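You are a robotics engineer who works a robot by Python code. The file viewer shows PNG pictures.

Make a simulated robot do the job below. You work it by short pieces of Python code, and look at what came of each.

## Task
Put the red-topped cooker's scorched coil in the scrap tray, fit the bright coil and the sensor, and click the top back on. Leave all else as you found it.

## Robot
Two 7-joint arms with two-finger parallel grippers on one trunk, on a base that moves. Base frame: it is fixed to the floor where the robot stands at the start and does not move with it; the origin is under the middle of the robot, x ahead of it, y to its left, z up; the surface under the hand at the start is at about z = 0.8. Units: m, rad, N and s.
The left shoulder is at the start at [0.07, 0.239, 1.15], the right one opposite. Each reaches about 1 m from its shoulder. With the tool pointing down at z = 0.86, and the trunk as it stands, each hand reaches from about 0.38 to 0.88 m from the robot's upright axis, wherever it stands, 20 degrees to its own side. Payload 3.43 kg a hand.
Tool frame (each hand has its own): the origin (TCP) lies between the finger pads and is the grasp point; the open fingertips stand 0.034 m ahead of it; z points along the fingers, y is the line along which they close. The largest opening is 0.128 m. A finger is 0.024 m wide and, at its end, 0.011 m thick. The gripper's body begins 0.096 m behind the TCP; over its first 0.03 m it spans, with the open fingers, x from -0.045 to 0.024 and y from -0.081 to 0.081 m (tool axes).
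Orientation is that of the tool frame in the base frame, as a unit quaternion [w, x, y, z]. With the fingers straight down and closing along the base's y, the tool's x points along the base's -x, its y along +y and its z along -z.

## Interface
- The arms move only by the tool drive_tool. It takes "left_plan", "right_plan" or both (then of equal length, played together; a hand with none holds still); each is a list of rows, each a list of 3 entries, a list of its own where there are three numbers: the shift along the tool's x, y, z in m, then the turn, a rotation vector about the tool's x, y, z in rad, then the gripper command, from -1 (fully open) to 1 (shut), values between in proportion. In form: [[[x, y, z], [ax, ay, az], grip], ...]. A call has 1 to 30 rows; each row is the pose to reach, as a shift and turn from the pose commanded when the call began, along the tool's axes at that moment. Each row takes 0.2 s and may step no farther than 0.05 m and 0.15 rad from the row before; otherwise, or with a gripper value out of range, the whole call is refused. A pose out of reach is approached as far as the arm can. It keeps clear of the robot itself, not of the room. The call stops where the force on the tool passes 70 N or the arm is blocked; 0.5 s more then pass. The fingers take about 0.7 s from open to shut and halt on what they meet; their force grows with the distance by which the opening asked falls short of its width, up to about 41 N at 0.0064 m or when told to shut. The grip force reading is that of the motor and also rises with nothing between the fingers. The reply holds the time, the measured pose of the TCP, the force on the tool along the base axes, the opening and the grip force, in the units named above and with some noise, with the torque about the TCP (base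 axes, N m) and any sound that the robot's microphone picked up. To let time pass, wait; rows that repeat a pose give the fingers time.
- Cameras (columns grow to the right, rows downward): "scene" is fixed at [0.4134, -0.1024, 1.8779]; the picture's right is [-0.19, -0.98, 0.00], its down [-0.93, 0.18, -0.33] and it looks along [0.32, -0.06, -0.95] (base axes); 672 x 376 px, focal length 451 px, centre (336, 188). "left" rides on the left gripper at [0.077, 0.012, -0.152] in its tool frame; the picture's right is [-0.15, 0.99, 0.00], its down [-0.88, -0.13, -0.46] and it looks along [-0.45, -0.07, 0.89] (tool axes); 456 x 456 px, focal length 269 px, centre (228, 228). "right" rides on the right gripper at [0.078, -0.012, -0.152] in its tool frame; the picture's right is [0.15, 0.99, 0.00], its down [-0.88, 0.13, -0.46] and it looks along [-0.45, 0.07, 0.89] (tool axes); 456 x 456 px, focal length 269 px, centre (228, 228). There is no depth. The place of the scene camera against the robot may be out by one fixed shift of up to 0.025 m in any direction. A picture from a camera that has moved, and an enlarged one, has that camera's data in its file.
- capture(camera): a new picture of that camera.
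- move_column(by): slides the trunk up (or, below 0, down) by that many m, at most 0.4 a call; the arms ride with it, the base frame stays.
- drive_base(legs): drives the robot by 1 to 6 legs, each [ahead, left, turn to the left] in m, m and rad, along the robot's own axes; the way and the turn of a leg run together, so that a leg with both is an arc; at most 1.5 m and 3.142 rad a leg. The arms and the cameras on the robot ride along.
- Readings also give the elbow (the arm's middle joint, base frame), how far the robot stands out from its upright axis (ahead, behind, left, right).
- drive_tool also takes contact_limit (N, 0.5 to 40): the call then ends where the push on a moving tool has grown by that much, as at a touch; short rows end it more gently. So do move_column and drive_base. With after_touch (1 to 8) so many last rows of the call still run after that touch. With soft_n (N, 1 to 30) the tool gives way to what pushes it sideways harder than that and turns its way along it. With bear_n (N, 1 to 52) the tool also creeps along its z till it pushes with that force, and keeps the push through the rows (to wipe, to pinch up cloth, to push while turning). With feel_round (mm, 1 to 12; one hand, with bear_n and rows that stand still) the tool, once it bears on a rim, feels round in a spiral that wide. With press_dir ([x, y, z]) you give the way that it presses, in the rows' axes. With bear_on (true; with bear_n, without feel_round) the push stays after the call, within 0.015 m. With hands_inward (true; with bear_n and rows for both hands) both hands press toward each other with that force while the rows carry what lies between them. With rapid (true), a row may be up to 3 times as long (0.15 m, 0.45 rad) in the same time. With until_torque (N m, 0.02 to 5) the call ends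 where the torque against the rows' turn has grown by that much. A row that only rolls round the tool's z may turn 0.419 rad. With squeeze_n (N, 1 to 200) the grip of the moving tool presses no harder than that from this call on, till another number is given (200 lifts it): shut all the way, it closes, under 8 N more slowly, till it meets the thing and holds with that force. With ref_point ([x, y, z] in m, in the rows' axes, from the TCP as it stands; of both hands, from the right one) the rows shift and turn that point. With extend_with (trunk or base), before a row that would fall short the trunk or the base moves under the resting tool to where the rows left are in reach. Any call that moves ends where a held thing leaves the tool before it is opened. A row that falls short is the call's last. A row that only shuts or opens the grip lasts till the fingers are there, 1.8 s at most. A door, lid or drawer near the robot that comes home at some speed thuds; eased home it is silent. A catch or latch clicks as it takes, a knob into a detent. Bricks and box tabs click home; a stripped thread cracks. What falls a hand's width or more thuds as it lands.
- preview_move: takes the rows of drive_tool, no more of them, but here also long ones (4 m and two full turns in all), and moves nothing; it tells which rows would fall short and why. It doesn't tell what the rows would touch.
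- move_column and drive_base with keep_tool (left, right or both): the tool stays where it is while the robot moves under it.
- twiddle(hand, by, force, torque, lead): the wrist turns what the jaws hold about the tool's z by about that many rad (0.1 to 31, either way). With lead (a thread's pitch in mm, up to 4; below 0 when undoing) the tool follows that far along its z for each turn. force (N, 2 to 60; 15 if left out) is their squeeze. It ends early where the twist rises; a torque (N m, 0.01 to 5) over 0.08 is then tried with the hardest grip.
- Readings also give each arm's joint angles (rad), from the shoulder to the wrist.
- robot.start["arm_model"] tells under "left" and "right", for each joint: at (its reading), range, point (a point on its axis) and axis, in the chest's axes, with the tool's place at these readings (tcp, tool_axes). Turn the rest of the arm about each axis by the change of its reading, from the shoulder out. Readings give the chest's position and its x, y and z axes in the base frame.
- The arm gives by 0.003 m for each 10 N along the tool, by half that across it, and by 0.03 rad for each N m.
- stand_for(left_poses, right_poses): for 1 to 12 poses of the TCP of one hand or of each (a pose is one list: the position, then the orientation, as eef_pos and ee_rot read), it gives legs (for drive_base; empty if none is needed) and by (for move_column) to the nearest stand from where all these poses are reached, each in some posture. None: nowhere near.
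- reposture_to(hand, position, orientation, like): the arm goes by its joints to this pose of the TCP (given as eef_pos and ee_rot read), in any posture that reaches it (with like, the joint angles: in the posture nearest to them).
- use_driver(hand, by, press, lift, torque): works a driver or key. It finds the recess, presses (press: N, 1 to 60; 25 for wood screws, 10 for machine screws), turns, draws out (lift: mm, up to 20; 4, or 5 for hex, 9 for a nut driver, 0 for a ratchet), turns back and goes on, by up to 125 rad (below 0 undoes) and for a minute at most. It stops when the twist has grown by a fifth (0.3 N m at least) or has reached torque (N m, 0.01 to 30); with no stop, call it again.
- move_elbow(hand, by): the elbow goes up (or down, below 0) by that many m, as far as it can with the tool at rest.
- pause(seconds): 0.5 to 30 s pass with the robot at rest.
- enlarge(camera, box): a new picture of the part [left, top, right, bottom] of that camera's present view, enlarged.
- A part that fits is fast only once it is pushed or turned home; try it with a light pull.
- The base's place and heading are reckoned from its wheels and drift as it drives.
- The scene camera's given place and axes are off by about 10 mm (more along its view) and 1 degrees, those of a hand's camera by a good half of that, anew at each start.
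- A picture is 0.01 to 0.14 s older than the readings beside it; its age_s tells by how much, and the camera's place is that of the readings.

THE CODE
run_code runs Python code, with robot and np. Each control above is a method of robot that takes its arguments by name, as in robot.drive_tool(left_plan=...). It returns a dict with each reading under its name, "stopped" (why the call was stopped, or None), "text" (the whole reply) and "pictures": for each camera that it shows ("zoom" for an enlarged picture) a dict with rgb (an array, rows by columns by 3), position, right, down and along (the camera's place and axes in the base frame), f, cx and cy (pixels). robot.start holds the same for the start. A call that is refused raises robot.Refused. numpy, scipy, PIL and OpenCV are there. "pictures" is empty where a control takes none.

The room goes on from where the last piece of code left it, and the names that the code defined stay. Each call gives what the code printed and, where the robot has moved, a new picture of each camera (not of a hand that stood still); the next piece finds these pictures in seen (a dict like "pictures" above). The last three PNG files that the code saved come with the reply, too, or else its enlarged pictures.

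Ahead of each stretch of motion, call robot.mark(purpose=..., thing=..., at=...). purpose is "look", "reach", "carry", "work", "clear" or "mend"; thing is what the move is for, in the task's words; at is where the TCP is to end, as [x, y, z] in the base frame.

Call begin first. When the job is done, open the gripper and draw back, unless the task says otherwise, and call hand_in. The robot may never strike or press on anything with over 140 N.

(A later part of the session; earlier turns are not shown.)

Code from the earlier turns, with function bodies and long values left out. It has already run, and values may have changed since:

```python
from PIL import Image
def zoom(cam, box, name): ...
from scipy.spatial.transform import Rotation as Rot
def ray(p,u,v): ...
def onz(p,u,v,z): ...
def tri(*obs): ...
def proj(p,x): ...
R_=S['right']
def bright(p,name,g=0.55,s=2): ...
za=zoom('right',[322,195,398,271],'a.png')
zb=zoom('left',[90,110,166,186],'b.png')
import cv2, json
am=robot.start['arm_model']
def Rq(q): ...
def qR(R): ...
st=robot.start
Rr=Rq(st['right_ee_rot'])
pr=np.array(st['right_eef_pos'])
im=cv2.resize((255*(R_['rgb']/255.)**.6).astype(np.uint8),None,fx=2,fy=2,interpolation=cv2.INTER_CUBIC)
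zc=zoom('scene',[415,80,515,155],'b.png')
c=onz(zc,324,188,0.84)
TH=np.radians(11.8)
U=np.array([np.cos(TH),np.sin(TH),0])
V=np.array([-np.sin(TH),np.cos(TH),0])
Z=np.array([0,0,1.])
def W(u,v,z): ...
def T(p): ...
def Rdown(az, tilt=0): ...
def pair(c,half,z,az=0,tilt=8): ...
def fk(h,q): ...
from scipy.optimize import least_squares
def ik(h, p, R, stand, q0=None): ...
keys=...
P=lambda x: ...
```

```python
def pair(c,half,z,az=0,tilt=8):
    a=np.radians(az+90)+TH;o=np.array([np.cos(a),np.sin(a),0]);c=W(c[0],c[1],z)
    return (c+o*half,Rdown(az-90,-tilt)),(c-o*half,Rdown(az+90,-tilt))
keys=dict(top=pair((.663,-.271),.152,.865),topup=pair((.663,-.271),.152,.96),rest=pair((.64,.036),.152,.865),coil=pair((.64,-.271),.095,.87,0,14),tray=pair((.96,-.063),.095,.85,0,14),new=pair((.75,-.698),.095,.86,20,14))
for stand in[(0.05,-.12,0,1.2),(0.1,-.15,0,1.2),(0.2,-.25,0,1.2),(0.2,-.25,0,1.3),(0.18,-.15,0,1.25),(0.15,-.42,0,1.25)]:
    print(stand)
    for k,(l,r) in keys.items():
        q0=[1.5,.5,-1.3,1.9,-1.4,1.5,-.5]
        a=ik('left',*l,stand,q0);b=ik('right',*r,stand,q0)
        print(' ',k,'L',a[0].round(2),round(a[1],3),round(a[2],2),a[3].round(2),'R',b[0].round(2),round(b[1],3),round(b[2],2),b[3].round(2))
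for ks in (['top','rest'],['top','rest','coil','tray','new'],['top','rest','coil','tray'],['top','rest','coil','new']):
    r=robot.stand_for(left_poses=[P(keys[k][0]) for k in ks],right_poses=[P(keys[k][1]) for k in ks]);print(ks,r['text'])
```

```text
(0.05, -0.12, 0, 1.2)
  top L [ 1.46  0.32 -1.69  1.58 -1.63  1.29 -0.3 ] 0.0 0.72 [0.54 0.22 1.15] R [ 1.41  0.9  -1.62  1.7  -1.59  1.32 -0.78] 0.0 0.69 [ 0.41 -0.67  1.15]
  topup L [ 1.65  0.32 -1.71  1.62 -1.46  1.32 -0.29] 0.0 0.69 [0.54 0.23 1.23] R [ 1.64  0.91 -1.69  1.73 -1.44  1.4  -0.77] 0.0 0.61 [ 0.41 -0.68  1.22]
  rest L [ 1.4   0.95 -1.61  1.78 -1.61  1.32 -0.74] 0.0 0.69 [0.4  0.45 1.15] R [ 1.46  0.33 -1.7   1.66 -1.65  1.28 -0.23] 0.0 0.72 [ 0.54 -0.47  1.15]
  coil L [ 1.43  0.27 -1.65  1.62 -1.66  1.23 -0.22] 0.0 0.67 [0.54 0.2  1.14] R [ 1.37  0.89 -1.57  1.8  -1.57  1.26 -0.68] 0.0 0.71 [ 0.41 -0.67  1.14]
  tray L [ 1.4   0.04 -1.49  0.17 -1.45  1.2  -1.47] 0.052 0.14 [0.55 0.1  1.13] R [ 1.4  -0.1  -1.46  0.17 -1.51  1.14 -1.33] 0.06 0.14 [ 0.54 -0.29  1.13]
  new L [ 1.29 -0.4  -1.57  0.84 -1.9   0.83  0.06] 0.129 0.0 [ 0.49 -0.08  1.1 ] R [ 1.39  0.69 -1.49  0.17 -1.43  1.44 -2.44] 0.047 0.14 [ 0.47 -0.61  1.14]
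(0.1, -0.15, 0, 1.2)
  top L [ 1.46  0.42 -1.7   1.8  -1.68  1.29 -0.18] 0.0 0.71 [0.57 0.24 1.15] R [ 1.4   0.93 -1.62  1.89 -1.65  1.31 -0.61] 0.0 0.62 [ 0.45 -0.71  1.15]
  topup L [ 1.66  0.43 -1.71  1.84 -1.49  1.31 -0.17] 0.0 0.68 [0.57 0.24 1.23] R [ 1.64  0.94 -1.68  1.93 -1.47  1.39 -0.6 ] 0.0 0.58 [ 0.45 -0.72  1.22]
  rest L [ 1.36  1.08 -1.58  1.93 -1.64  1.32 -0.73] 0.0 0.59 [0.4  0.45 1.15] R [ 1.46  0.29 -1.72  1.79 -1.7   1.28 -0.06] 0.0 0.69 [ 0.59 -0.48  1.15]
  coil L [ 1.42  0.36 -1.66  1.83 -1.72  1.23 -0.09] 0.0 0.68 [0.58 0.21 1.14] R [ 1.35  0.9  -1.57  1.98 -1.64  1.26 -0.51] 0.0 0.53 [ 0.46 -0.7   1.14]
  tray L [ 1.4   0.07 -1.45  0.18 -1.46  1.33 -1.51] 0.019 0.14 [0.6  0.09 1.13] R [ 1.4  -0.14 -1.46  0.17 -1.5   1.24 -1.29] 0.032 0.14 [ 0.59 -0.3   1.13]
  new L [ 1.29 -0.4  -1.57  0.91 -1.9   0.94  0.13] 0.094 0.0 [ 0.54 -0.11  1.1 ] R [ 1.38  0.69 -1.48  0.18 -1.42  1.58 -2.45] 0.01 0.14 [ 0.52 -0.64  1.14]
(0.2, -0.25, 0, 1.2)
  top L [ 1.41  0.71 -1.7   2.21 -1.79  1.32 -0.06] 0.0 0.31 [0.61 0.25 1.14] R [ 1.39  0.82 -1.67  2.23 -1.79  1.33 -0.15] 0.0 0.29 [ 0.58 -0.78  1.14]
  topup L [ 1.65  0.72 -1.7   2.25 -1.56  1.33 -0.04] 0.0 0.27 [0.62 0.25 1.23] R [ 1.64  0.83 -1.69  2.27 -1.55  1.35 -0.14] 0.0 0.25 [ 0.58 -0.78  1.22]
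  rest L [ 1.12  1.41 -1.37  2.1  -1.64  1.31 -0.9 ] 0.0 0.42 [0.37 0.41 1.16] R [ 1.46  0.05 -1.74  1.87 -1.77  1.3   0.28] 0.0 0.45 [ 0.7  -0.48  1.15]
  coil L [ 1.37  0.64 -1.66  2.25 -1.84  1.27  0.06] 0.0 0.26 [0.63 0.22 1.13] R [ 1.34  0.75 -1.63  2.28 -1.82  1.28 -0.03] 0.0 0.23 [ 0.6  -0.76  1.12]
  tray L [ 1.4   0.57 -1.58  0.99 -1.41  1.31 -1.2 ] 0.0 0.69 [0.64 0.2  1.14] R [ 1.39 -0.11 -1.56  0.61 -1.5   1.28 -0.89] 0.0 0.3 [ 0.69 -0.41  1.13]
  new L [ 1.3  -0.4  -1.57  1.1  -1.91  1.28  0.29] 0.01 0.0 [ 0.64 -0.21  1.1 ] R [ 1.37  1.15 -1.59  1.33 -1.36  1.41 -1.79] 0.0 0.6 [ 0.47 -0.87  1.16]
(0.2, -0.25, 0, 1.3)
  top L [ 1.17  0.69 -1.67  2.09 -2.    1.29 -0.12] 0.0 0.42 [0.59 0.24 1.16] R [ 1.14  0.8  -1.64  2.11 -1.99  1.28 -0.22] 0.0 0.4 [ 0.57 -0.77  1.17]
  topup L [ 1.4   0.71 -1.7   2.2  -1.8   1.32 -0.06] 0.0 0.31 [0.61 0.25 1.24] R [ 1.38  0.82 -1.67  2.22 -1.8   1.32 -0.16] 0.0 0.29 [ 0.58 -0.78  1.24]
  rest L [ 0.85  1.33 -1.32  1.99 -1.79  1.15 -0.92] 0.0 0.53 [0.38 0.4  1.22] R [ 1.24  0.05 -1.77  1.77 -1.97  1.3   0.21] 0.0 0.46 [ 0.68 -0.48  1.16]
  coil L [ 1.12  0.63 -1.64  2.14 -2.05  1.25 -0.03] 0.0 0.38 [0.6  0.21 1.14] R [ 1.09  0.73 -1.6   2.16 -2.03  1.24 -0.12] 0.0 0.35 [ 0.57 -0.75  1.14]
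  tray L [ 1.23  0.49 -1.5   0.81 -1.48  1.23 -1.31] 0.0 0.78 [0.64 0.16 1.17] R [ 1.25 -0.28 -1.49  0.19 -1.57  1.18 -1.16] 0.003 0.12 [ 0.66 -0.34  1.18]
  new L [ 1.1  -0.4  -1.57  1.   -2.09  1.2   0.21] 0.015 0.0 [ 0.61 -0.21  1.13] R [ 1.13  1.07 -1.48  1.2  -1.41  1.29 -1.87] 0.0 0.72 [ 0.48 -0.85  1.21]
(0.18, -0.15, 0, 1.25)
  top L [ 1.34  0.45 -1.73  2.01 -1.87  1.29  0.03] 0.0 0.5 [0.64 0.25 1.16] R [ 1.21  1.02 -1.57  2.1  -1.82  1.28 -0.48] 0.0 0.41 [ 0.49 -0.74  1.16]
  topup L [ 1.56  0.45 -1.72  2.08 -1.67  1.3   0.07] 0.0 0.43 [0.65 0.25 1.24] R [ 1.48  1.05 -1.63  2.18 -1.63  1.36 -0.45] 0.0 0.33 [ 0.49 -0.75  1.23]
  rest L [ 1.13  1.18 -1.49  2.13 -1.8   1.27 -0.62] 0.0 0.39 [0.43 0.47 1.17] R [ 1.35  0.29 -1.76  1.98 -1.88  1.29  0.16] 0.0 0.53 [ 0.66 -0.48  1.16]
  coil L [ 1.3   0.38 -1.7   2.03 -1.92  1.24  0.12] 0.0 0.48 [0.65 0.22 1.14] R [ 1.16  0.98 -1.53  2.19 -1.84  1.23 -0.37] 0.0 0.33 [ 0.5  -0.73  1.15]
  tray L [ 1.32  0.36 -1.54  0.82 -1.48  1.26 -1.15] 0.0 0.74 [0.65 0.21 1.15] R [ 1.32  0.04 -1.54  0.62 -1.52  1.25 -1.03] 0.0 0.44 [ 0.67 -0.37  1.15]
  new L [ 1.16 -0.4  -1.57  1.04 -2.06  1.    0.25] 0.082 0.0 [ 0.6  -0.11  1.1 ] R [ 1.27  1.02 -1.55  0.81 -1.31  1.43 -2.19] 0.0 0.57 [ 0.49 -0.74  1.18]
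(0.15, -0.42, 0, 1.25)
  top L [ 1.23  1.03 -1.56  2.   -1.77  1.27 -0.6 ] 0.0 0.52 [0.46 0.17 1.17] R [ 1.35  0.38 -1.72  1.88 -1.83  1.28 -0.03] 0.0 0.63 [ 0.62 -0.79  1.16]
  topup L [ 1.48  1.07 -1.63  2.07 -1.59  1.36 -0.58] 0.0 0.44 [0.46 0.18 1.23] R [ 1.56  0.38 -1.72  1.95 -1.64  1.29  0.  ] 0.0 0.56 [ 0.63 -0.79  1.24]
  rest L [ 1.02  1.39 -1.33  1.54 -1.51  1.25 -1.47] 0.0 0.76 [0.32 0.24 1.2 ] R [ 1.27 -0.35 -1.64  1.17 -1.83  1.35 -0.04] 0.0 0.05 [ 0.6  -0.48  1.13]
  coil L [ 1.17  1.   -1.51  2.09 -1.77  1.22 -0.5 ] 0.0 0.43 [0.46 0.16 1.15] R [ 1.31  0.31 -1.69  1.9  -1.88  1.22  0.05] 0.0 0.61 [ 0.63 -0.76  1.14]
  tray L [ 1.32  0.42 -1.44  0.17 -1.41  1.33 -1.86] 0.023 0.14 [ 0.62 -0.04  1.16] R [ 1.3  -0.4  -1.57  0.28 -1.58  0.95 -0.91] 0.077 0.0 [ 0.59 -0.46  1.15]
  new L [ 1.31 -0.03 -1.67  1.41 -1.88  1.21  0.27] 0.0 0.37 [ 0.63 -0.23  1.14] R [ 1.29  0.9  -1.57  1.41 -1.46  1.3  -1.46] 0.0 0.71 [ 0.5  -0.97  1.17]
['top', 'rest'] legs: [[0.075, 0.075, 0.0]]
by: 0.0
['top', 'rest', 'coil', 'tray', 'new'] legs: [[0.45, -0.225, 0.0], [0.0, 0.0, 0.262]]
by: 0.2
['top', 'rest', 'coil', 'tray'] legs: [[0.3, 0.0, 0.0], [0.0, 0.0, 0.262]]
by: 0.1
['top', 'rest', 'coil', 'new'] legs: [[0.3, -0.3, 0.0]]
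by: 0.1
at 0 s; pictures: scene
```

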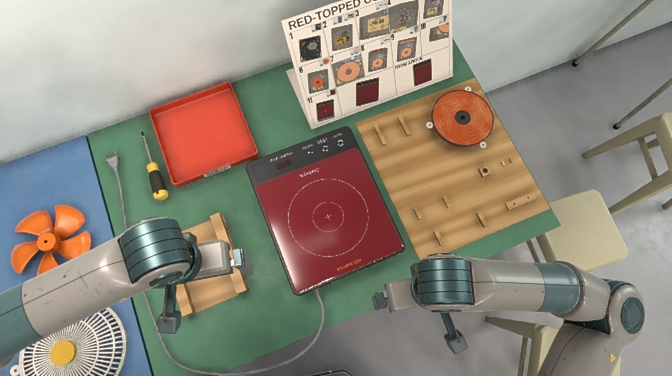

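```python
import time
def hires(cam,k=3,name=None):
    w,h=(672,376) if cam=='scene' else (456,456)
    out=np.zeros((h*k,w*k,3),np.uint8);ps=[]
    for j in range(k):
        for i in range(k):
            p=robot.enlarge(camera=cam,box=[w*i/k,h*j/k,w*(i+1)/k,h*(j+1)/k])['pictures']['zoom'];ps.append(p)
            if i==0 and j==0: p0=p
            s=p0['f']/p['f'];M=np.array([[s,0,p0['cx']-s*p['cx']],[0,s,p0['cy']-s*p['cy']]])
            cv2.warpAffine(p['rgb'],M,(w*k,h*k),dst=out,flags=cv2.INTER_NEAREST,borderMode=cv2.BORDER_TRANSPARENT)
    d={kk:np.mean([np.array(p[kk]) for p in ps],0) for kk in('position','right','down','along')}
    d.update(rgb=out,f=p0['f'],cx=p0['cx'],cy=p0['cy'],cam=cam)
    if name: Image.fromarray(out).save(name)
    return d
t=time.time()
H={}
H['L0']=hires('left',3,'a.png');H['R0']=hires('right',3,'b.png');H['S0']=hires('scene',2,'c.png')
print(time.time()-t,[(H[k]['f'],H[k]['cx'],H[k]['cy']) for k in H])
for u,v in((108,61),(82,77),(95,151),(128,150),(356,136)): print('floor',T(onz(R_,u,v,0.0)))
for u,v in((280,68),(350,75),(430,20),(238,0)): print('base',onz(R_,u,v,0.1),onz(R_,u,v,0.3))
```

```text
14.184643507003784 [(806.1, 684.0, 684.0), (806.1, 684.0, 684.0), (902.4, 672.0, 376.0)]
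floor [ 0.1843 -0.7872  0.    ]
floor [ 0.2301 -0.9007  0.    ]
floor [ 0.5074 -0.9299  0.    ]
floor [ 0.5117 -0.7868 -0.    ]
floor [0.5119 0.1847 0.    ]
base [ 0.2782 -0.1041  0.1   ] [ 0.2961 -0.1351  0.3   ]
base [0.263  0.1439 0.1   ] [0.2838 0.0671 0.3   ]
base [0.0761 0.3465 0.1   ] [0.1313 0.2324 0.3   ]
base [ 0.1168 -0.2785  0.1   ] [ 0.1645 -0.2774  0.3   ]
at 0 s; pictures: a.png, b.png, c.png
```

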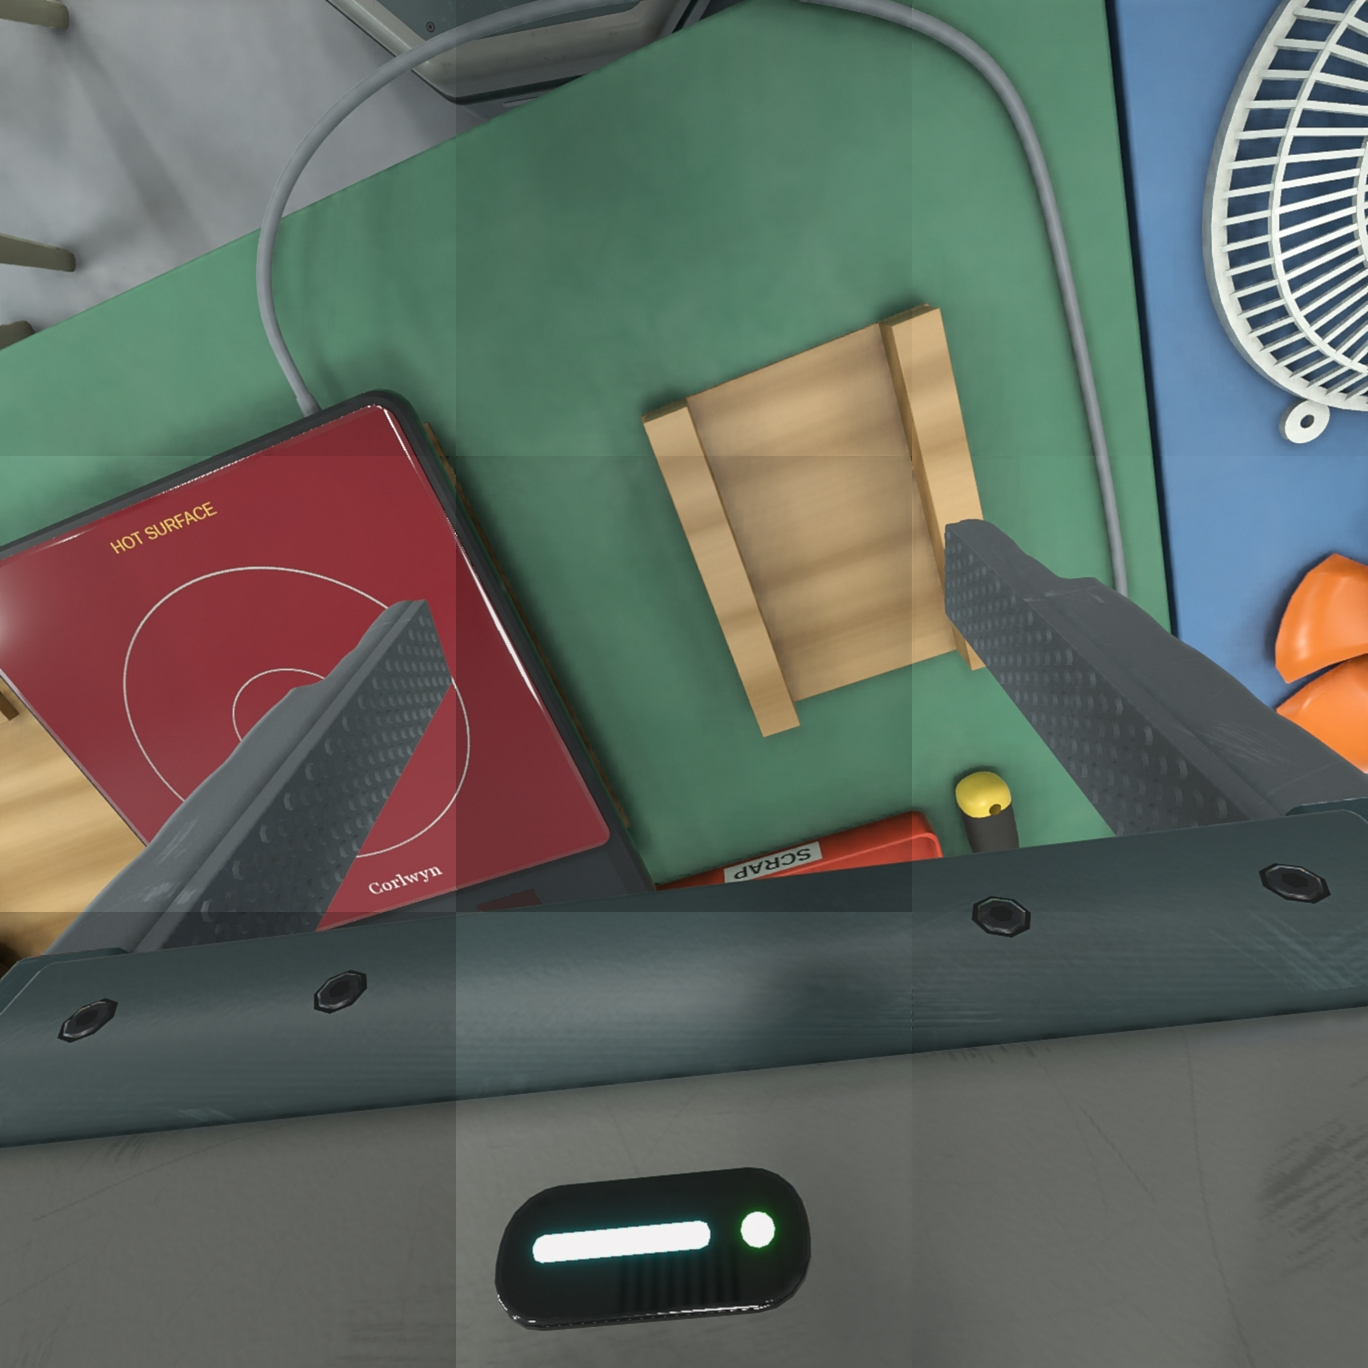

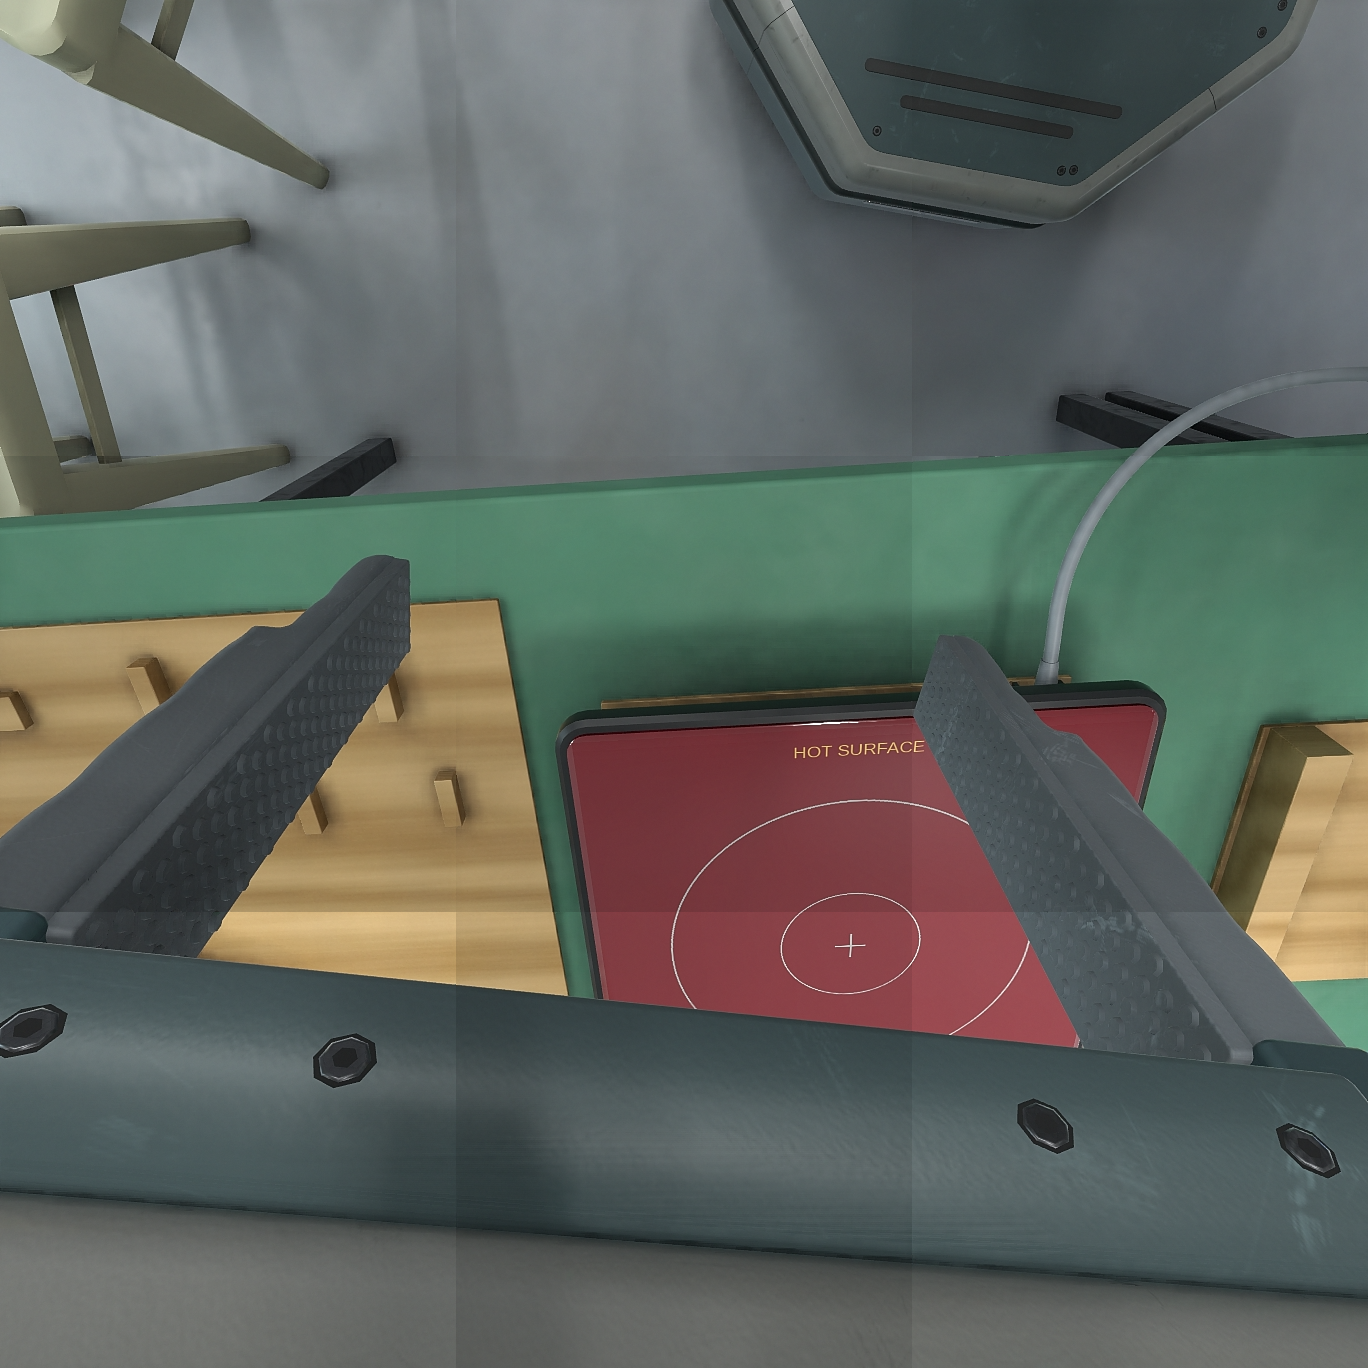

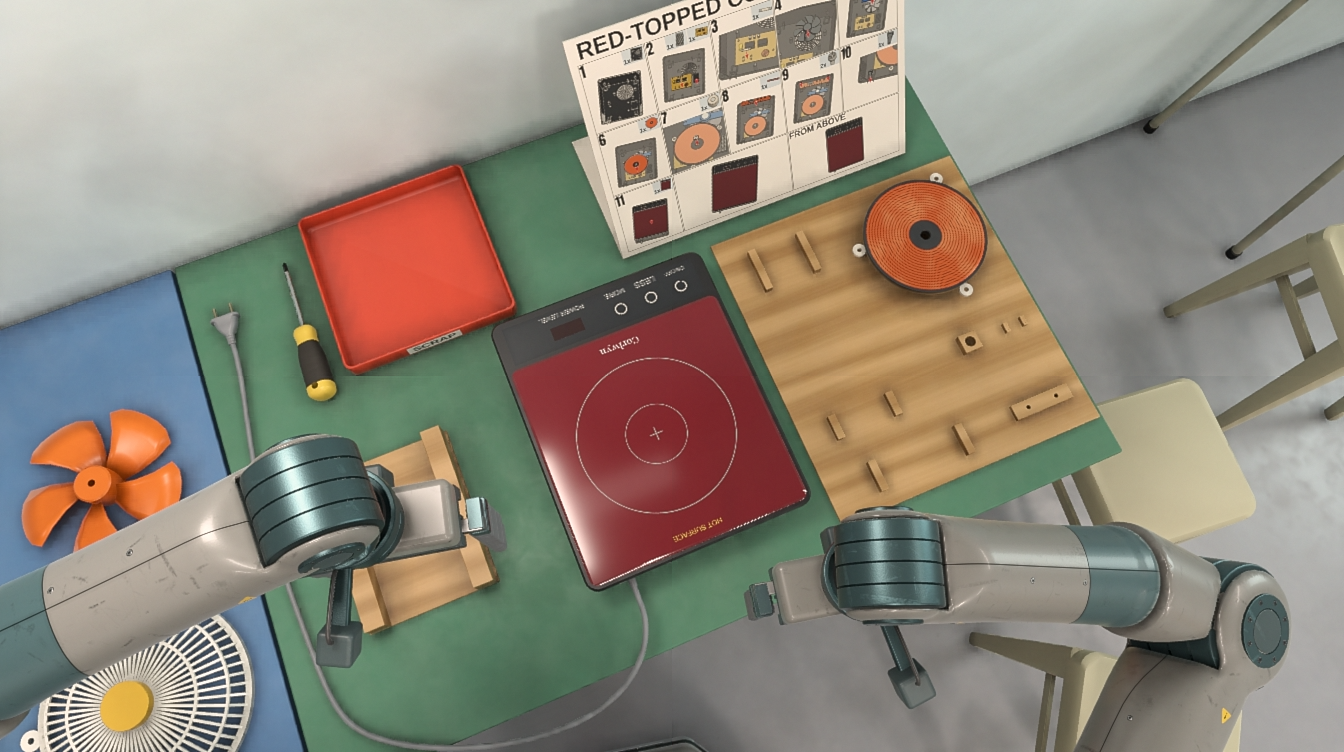

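```python
last=robot.start
def rep(r):
    global last
    last=r
    print('t',r.get('time_s'),'stopped',r['stopped'])
    for h in('left','right'):
        R=Rq(r[h+'_ee_rot'])
        print(h,'uvz',T(r[h+'_eef_pos']),'z',T(R[:,2]).round(3),'y',T(R[:,1]).round(3),'F',T(r[h+'_wrist_force']).round(1),'M',T(r[h+'_wrist_torque']).round(2),'gap',r[h+'_finger_gap'],r[h+'_grip_force'],'q',r[h+'_joint angles'])
    known=('time_s','left_e','right_e','left_wrist','right_wrist','left_finger','right_finger','left_grip','right_grip','left_joint','right_joint','stands out','chest axes','trunk travel')
    print(' | '.join(l for l in r['text'].splitlines() if not l.startswith(known)))
    return r
x0,y0,h0=robot.start['robot x, y, heading']
goal=W(0.205,-0.26,0)[:2]-[x0,y0];th=TH-h0;a=-(h0+th/2)
d=np.array([[np.cos(a),-np.sin(a)],[np.sin(a),np.cos(a)]])@goal/np.sinc(th/2/np.pi)
print(d,th)
robot.mark(purpose='reach',thing="cooker's top",at=[float(x) for x in W(0.66,-0.52,1.03)])
r=rep(robot.drive_base(legs=[[float(d[0]),float(d[1]),float(th)]]))
```

```text
[ 0.2339 -0.2373] 0.2089488517353309
t 2.6 stopped None
left uvz [ 0.7685 -0.1574  1.1046] z [-0.004  0.002 -1.   ] y [-0.007  1.     0.002] F [ 0.8  0.3 -0.3] M [ 0.01 -0.01  0.03] gap 0.1278 0.0 q [1.913, 0.499, -1.515, 1.794, -1.229, 1.714, -1.813]
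right uvz [ 0.6696 -0.5176  1.032 ] z [-0.004  0.002 -1.   ] y [-0.004  1.     0.002] F [ 0.6  0.5 -0.1] M [0.01 0.01 0.02] gap 0.1278 0.0 q [1.407, 0.874, -0.962, 2.25, -1.34, 2.009, -1.747]
robot x, y, heading: [0.2642, -0.211, 0.214] | chest position: [0.2696, -0.2089, 1.1491]
at 3 s; pictures: scene, right, left
```

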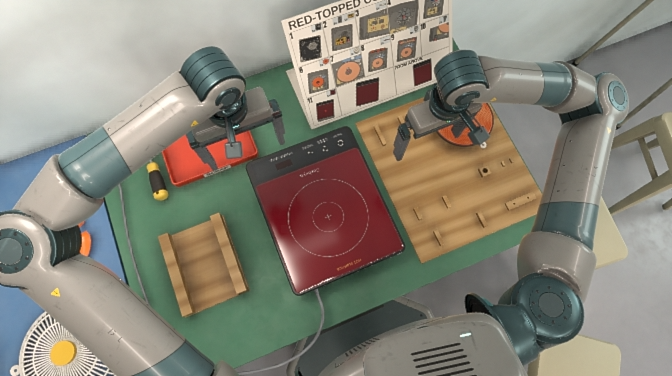

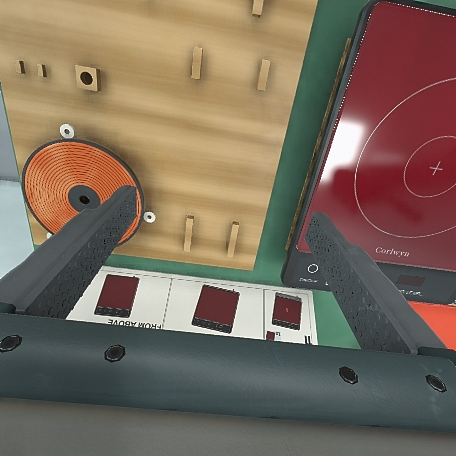

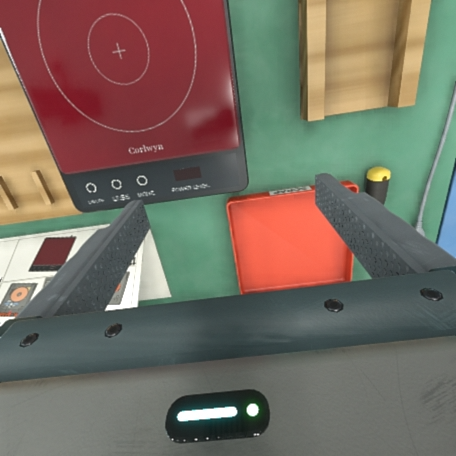

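```python
ST={'0':robot.start,'1':last}
H['L1']=hires('left',3,'a.png');H['R1']=hires('right',3,'b.png');H['S1']=hires('scene',2,'c.png')
for k in('L0','L1','R0','R1'):
    h='left' if k[0]=='L' else 'right';s=ST[k[1]];R=Rq(s[h+'_ee_rot']);p=np.array(s[h+'_eef_pos'])
    print(k,R.T@(H[k]['position']-p),R.T@H[k]['right'],R.T@H[k]['down'],R.T@H[k]['along'])
print(H['S1']['position'],H['S1']['along'])
```

```text
L0 [ 0.077   0.0108 -0.1521] [-0.1452  0.9894  0.0023] [-0.8814 -0.1283 -0.4547] [-0.4496 -0.068   0.8907]
L1 [ 0.0765  0.0126 -0.1505] [-0.1488  0.9889  0.0019] [-0.8797 -0.1314 -0.457 ] [-0.4517 -0.0697  0.8894]
R0 [ 0.0787 -0.0128 -0.1517] [0.1459 0.9893 0.0006] [-0.8797  0.13   -0.4574] [-0.4526  0.0662  0.8893]
R1 [ 0.0774 -0.0118 -0.1517] [0.1456 0.9894 0.001 ] [-0.8798  0.1299 -0.4572] [-0.4524  0.0657  0.8894]
[ 0.4133 -0.1024  1.8779] [ 0.3211 -0.0608 -0.9451]
at 3 s; pictures: a.png, b.png, c.png
```

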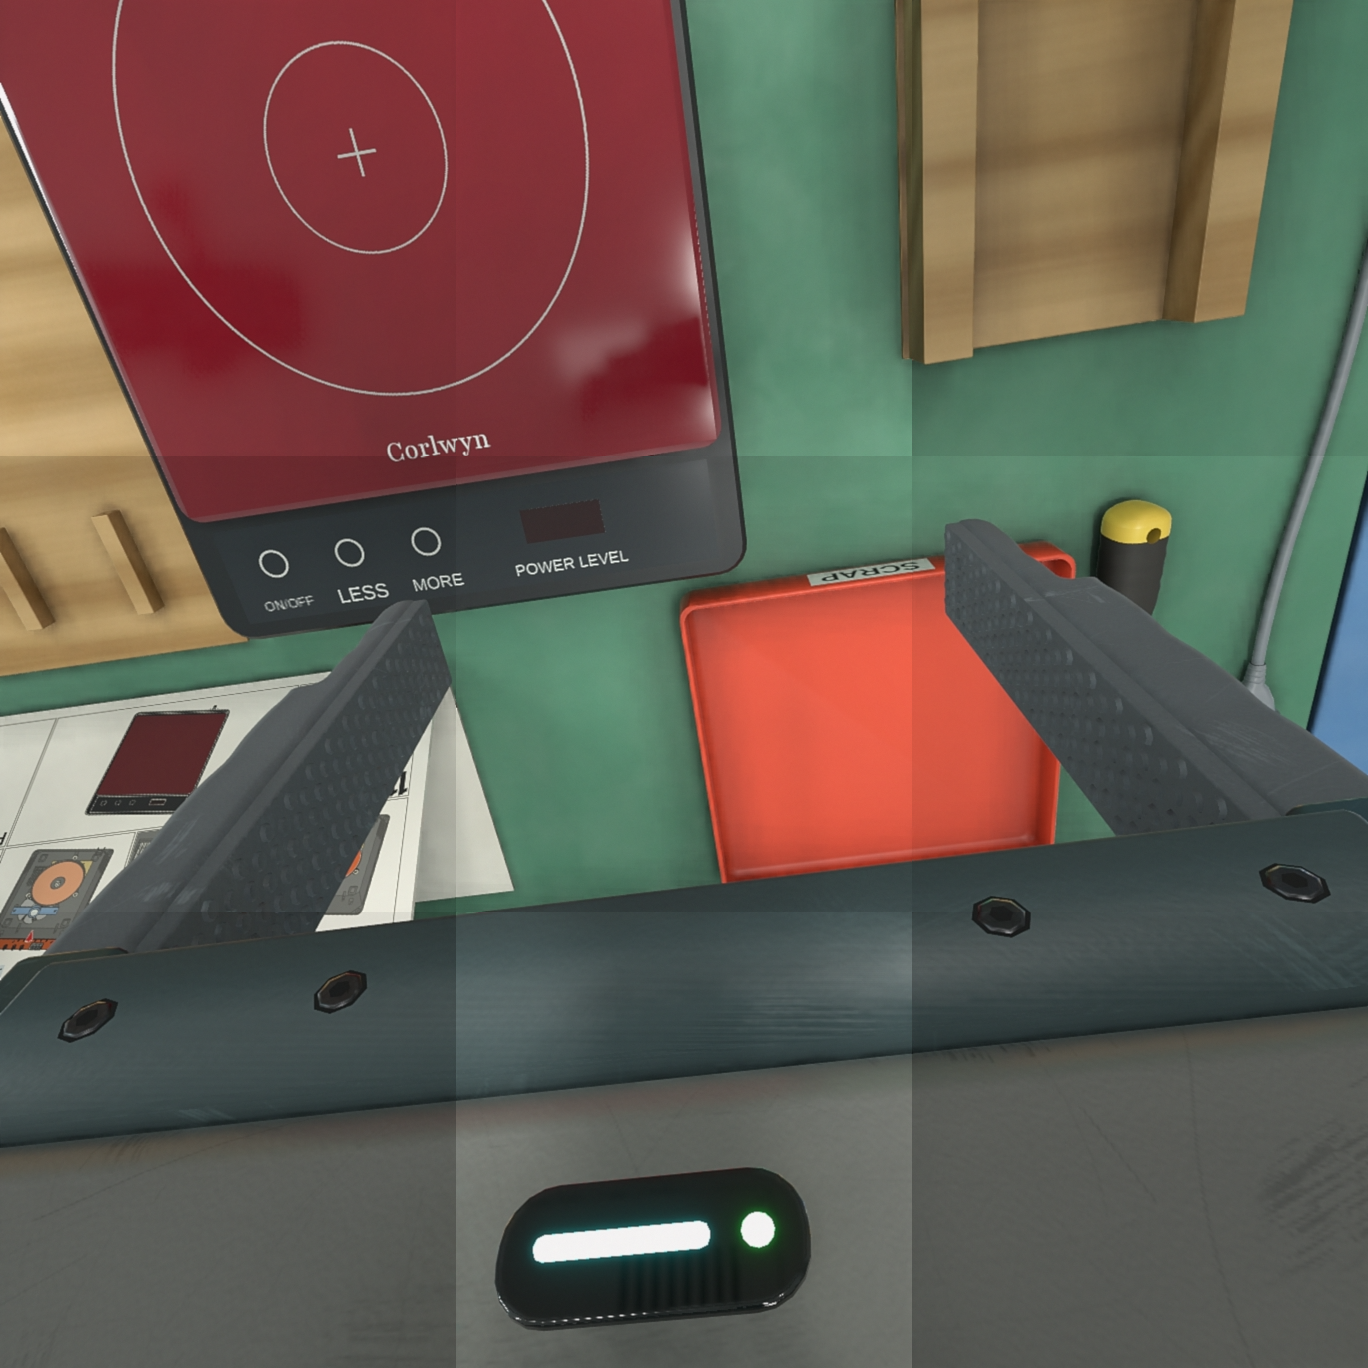

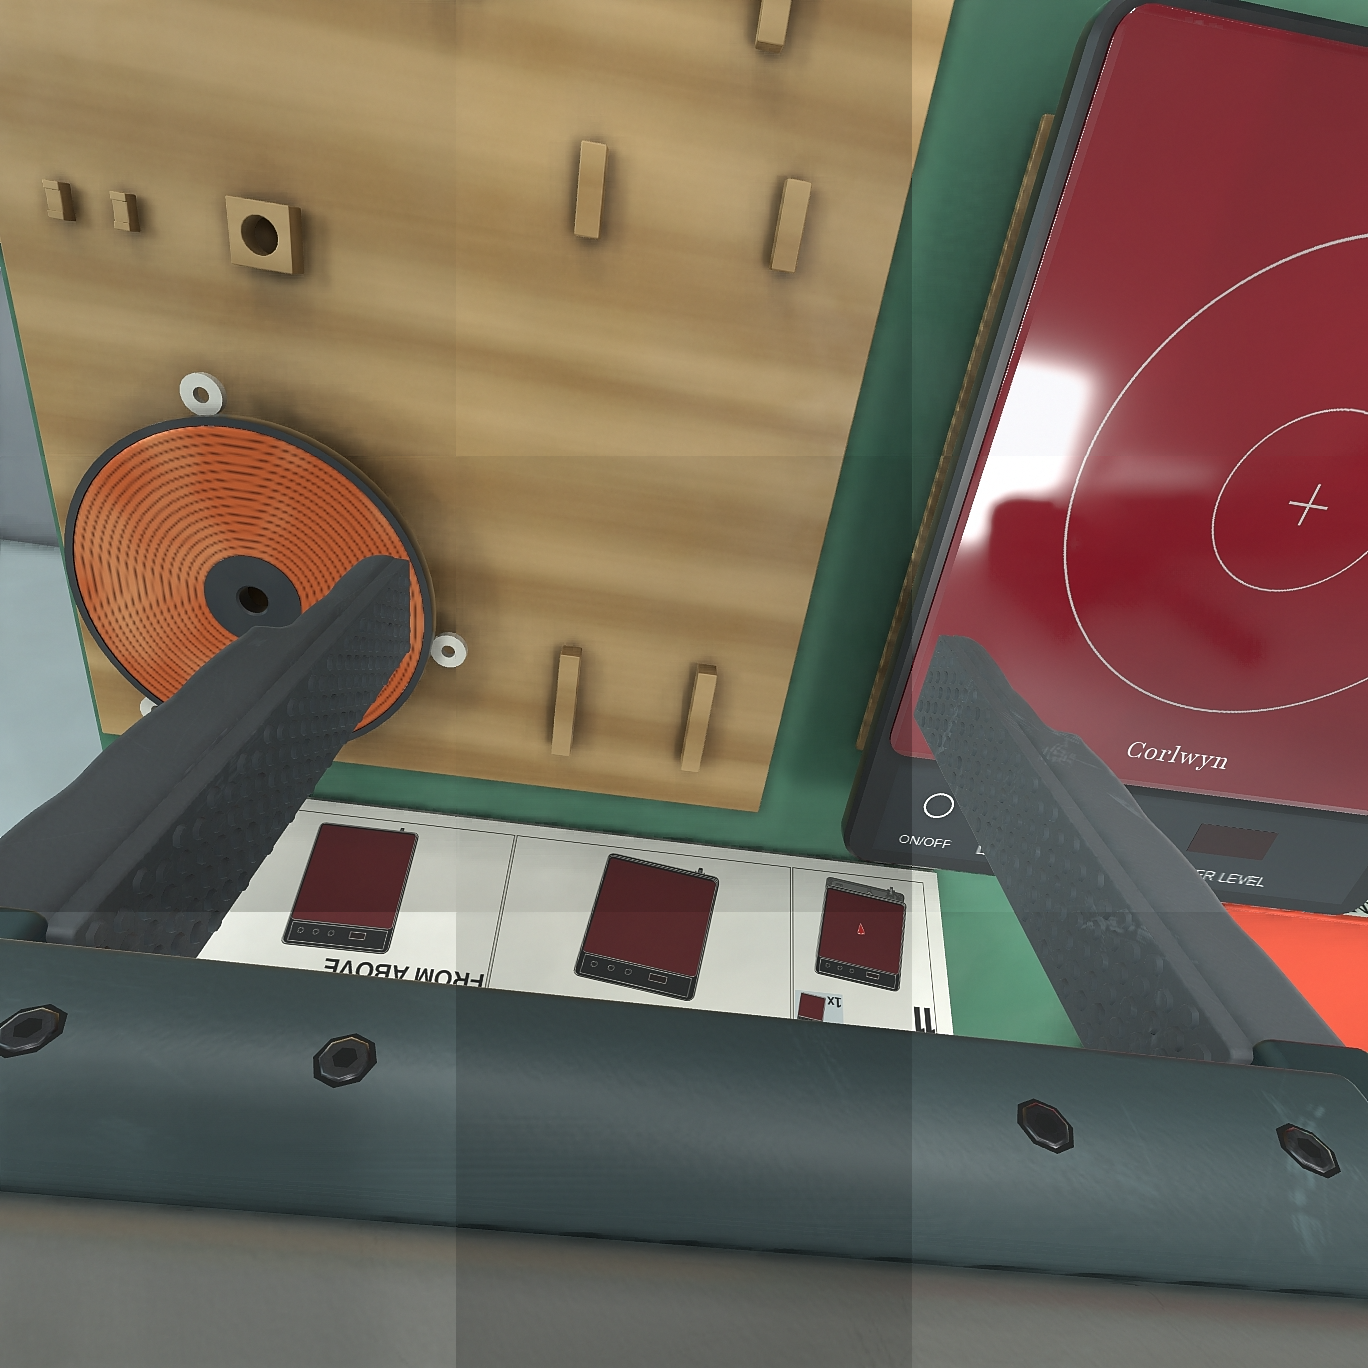

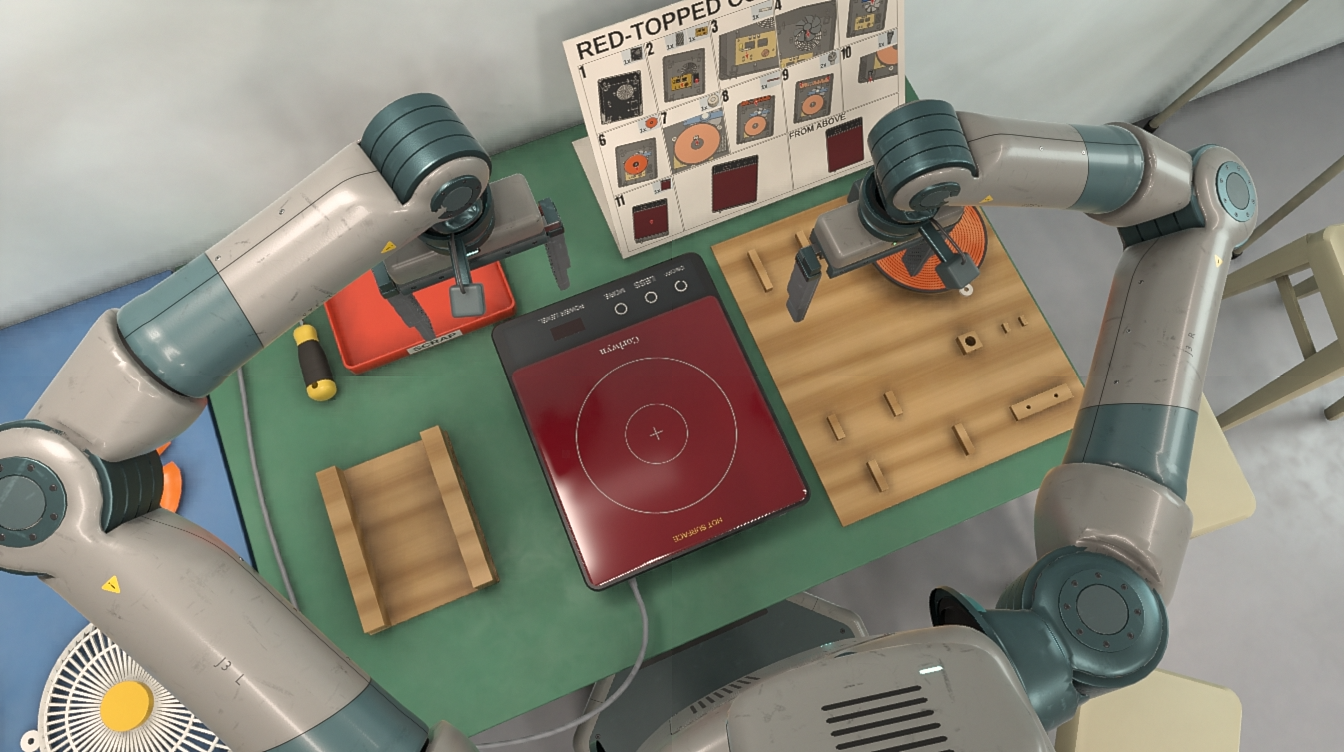

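```python
def camR(p): return np.column_stack([p['right'],p['down'],p['along']])
def orth(M):
    u,s,v=np.linalg.svd(M);return u@v
# nominal hand-eye from repeated captures
NOM={}
for h in('left','right'):
    ts=[];Rs=[]
    for i in range(8):
        r=robot.capture(camera=h);p=r['pictures'][h]
        if h+'_eef_pos' not in r: r=last
        R=Rq(r[h+'_ee_rot']);ts.append(R.T@(p['position']-np.array(r[h+'_eef_pos'])));Rs.append(R.T@camR(p))
    NOM[h]=(np.mean(ts,0),orth(np.mean(Rs,0)));print(h,NOM[h][0],np.std(ts,0),NOM[h][1].T)
r=robot.capture(camera='left');print(r['text'],r.keys())
```

```text
left [ 0.0765  0.0126 -0.1505] [0. 0. 0.] [[-0.1488  0.9889  0.0019]
 [-0.8797 -0.1315 -0.457 ]
 [-0.4517 -0.0697  0.8894]]
right [ 0.0774 -0.0118 -0.1517] [0. 0. 0.] [[ 0.1456  0.9893  0.001 ]
 [-0.8798  0.1299 -0.4572]
 [-0.4524  0.0657  0.8894]]
taken dict_keys(['stopped', 'text', 'taken', 'pictures'])
at 3 s; pictures: none, as the robot has not moved
```

```python
NOM['left']=(np.array([.077,.012,-.1518]),orth(np.array([[-.1465,.9892,.001],[-.8802,-.130,-.4565],[-.4515,-.0675,.8897]]).T))
NOM['right']=(np.array([.078,-.012,-.1518]),orth(np.array([[.146,.9893,.001],[-.8798,.130,-.4572],[-.4524,.0662,.8893]]).T))
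OBS={}
def add(view,**kw):
    for k,v in kw.items(): OBS[(view,k)]=v
add('L1',cross=(356.5,152),on=(273.5,563.5),less=(349.5,552.5),more=(426,541.5),d1=(520,510),d2=(600,499),d3=(605,532),d4=(525,543),r1=(925,363),r2=(972,356),r7=(1244,315),r8=(1195,322),bFL=(247,641),r1b=(903,358))
add('R1',cross=(1308,505),on=(938.5,805.5),d1=(1200,824),d2=(1278,832),d3=(1264,859),d4=(1187,851),hold=(259,234),e1=(201,394),e2=(448,651),hub=(253,599),bFL=(758,811),k1=(590,189),k2=(791,225),k3=(566,705),k4=(699,722))
add('R0',cross=(850,945),r3=(1308,757),r4=(1352,755),bNL=(498,600),hH=(795,747),k2=(449,805))
add('L0',r1=(763,737),r2=(800,726),r3=(642,422),r4=(686,406),r5=(939,309),r6=(888,326),r8=(973,670),hH=(111,544),d2=(533,889))
add('S1',cross=(656.5,433),on=(681,286),less=(651,297.5),more=(621,309),r1=(438,426),r2=(420,432),r3=(493,579),r4=(474,587),r5=(366,629),r6=(385,622),r7=(317,473),r8=(336,466),hold=(970.5,341.5),e1=(966.5,289.5),e2=(858.5,250),hub=(925.5,235),bFL=(712,246),bNL=(843,526),k1=(894,403),k2=(836.5,426),k3=(808.5,251),k4=(761.5,270))
GRIP={'left':dict(s=[(87.5,1020),(340.5,990.5),(1001,916),(1294,883)],f=[(426,600),(452,680),(946,524),(946,611)]),
      'right':dict(s=[(28,1031),(344.5,1060.5),(1045,1126.5),(1308,1150)],f=[(409,560),(410,650),(940,636),(914,712)])}
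CAL={'left':np.zeros(6),'right':np.zeros(6),'scene':np.zeros(6)};ODO={'0':np.zeros(3)};PT={};DV={}
STAND={'L0':'0','R0':'0'}
def fix(p,cam=None,c=None,od=None,dv=None):
    cam=cam or p['cam'];c=CAL[cam] if c is None else c
    if dv is not None: c=c+dv
    R=camR(p);pos=np.array(p['position'])+R@c[:3];R=R@Rot.from_rotvec(c[3:]).as_matrix()
    if od is not None:
        Rz=Rot.from_euler('z',od[2]).as_matrix();pos=Rz@pos+[od[0],od[1],0];R=Rz@R
    q=dict(p);q.update(position=pos,right=R[:,0],down=R[:,1],along=R[:,2],cam=cam);return q
SAMEZ=[['r1','r2','r3','r4','r5','r6','r7','r8'],['cross','hH'],['on','less','more','d1','d2','d3','d4'],['bFL','bNL'],['e1','e2']]
def BA(show=True):
    names=sorted({k for v,k in OBS if sum(1 for a,b in OBS if b==k)>1});views=sorted({v for v,k in OBS});ods=sorted(ODO)
    X0=[PT[n] if n in PT else tri(*[(fix(H[v]),*OBS[(v,k)]) for v,k in OBS if k==n])[0] for n in names]
    x0=np.r_[CAL['left'],CAL['right'],CAL['scene'],.024,.032,.06,-.1,.0105,.034,np.concatenate([ODO[o] for o in ods]),np.zeros(6*len(views)),np.ravel(X0)]
    def un(x):
        C=dict(left=x[:6],right=x[6:12],scene=x[12:18]);g=x[18:24];i=24
        O={o:x[i+3*j:i+3*j+3] for j,o in enumerate(ods)};i+=3*len(ods)
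        D={v:x[i+6*j:i+6*j+6] for j,v in enumerate(views)};i+=6*len(views)
        return C,g,O,D,dict(zip(names,x[i:].reshape(-1,3)))
    def f(x,rp=False):
        C,g,O,D,X=un(x);res=[];cams={v:fix(H[v],c=C[H[v]['cam']],od=O.get(STAND.get(v)),dv=D[v]) for v in views}
        for (v,k),uv in OBS.items():
            if k in X:
                e=proj(cams[v],X[k])-uv;res+=list(e/1.2)
                if rp and np.hypot(*e)>2.5: print('  res',v,k,e.round(1))
        for h in('left','right'):
            t,R=NOM[h];c=fix(dict(position=t,right=R[:,0],down=R[:,1],along=R[:,2],f=806.1,cx=684,cy=684),h,C[h])
            ps=[(g[0],-g[2],g[3]),(g[0],-g[1],g[3]),(g[0],g[1],g[3]),(g[0],g[2],g[3]),(g[4],-.0639,g[5]),(-g[4],-.0639,g[5]),(g[4],.0639,g[5]),(-g[4],.0639,g[5])]
            e=np.array([proj(c,p)-uv for p,uv in zip(ps,GRIP[h]['s']+GRIP[h]['f'])]);res+=list(e.ravel()/1.5)
            if rp: print(h,'grip rms',e.std().round(2))
            res+=list(C[h]/np.r_[[.005]*3,[.01]*3])
        res+=list(C['scene']/np.r_[[.02]*3,[.017]*3]);res.append((g[5]-.034)/.001)
        for o in O.values(): res+=list(o/[.005,.005,.008])
        for v,d in D.items(): res+=list(d/np.r_[[.0005]*3,[.001]*3]*(20 if v[0]=='S' else 1))
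        for grp in SAMEZ:
            zs_=np.array([X[k][2] for k in grp if k in X])
            if len(zs_): res+=list((zs_-zs_.mean())/.0003)
        return np.array(res)
    s=least_squares(f,x0,x_scale=0.01,loss='soft_l1',f_scale=2);C,g,O,D,X=un(s.x);f(s.x,True)
    CAL.update(C);ODO.update(O);PT.update(X);DV.update(D)
    print('cost',s.cost,len(s.fun),len(s.x));print(CAL,g,O)
    for n in (names if show is True else show): print(n,T(X[n]))
def cam(v): return fix(H[v],od=ODO.get(STAND.get(v)),dv=DV.get(v))
BA()
```

```text
left grip rms 0.33
right grip rms 0.87
cost 19.361506610076198 235 138
{'left': array([-0.0021,  0.0034, -0.0006, -0.0037,  0.0038,  0.0043]), 'right': array([ 0.0015, -0.0062,  0.004 , -0.0096,  0.0075, -0.0006]), 'scene': array([ 0.004 , -0.0065, -0.0167, -0.0195, -0.0005,  0.0009])} [ 0.0229  0.0288  0.0525 -0.103   0.0113  0.0339] {'0': array([ 0.0039,  0.0009, -0.0033])}
bFL [ 0.8575 -0.4416  0.8018]
bNL [ 0.4543 -0.4414  0.8017]
cross [ 0.6337 -0.2717  0.8662]
d1 [ 0.788  -0.2417  0.8644]
d2 [ 0.7878 -0.2015  0.8644]
d3 [ 0.8041 -0.2014  0.8646]
d4 [ 0.8043 -0.2421  0.8646]
e1 [ 0.6671 -0.7177  0.822 ]
e2 [ 0.7711 -0.6138  0.822 ]
hH [ 0.5094 -0.3015  0.8662]
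hold [ 0.6042 -0.6944  0.8097]
hub [ 0.7534 -0.7003  0.8308]
k1 [ 0.5687 -0.5663  0.809 ]
k2 [ 0.5689 -0.4862  0.8119]
k3 [ 0.7977 -0.5553  0.813 ]
k4 [ 0.7957 -0.4861  0.8161]
less [ 0.7962 -0.3313  0.8645]
more [ 0.7962 -0.2915  0.8645]
on [ 0.7963 -0.3714  0.8645]
r1 [ 0.7527 -0.0339  0.8313]
r2 [ 0.753  -0.0107  0.8313]
r3 [ 0.5532 -0.0346  0.8313]
r4 [ 0.5537 -0.0114  0.8312]
r5 [0.5546 0.1184 0.8312]
r6 [0.5534 0.094  0.8312]
r7 [0.7531 0.1191 0.8312]
r8 [0.7528 0.096  0.8312]
at 3 s; pictures: none, as the robot has not moved
```

```python
def ortho(p,z,u0,u1,v0,v1,res=0.0004,name=None,g=0.7,step=0.02):
    us=u1-(np.arange(int((u1-u0)/res))+.5)*res;vs=v1-(np.arange(int((v1-v0)/res))+.5)*res
    X=us[:,None,None]*U+vs[None,:,None]*V+z*Z-np.array(p['position']);d=X@p['along']
    mx=(p['cx']+p['f']*(X@p['right'])/d-.5).astype(np.float32);my=(p['cy']+p['f']*(X@p['down'])/d-.5).astype(np.float32)
    im=cv2.remap(p['rgb'],mx,my,cv2.INTER_CUBIC);im=(255*(im/255.)**g).astype(np.uint8)
    if step:
        ov=im.copy()
        for u in np.arange(np.ceil(u0/step)*step,u1,step):
            y=int(round((u1-u)/res));cv2.line(ov,(0,y),(im.shape[1],y),(0,255,255),1)
        for v in np.arange(np.ceil(v0/step)*step,v1,step):
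            x=int(round((v1-v)/res));cv2.line(ov,(x,0),(x,im.shape[0]),(0,255,255),1)
        im=cv2.addWeighted(im,.75,ov,.25,0)
        for u in np.arange(np.ceil(u0/step)*step,u1,step): cv2.putText(im,'%d'%round(u*1000),(0,int((u1-u)/res)-2),0,.38,(255,255,0),1)
        for v in np.arange(np.ceil(v0/step)*step,v1,step): cv2.putText(im,'%d'%round(v*1000),(int((v1-v)/res)+1,11),0,.38,(255,255,0),1)
    if name: Image.fromarray(im).save(name)
    return im
ortho(cam('L1'),0.862,0.5,0.86,-0.44,-0.1,name='a.png')
ortho(cam('R1'),0.862,0.46,0.86,-0.46,-0.2,name='b.png')
zc=zoom('right',[315,0,391,76],'c.png');bright(zc,'c.png')
print(T(onz(cam('R0'),850,700,.861)),T(onz(cam('L0'),200,463,.861)))
print(T(cam('R1')['position']))
```

```text
c.png (456, 456, 3) 1612.3 -522.0 1368.0
[ 0.4888 -0.2762  0.861 ] [ 0.4917 -0.2392  0.861 ]
[ 0.5889 -0.5291  1.1775]
at 3 s; pictures: a.png, b.png, c.png
```

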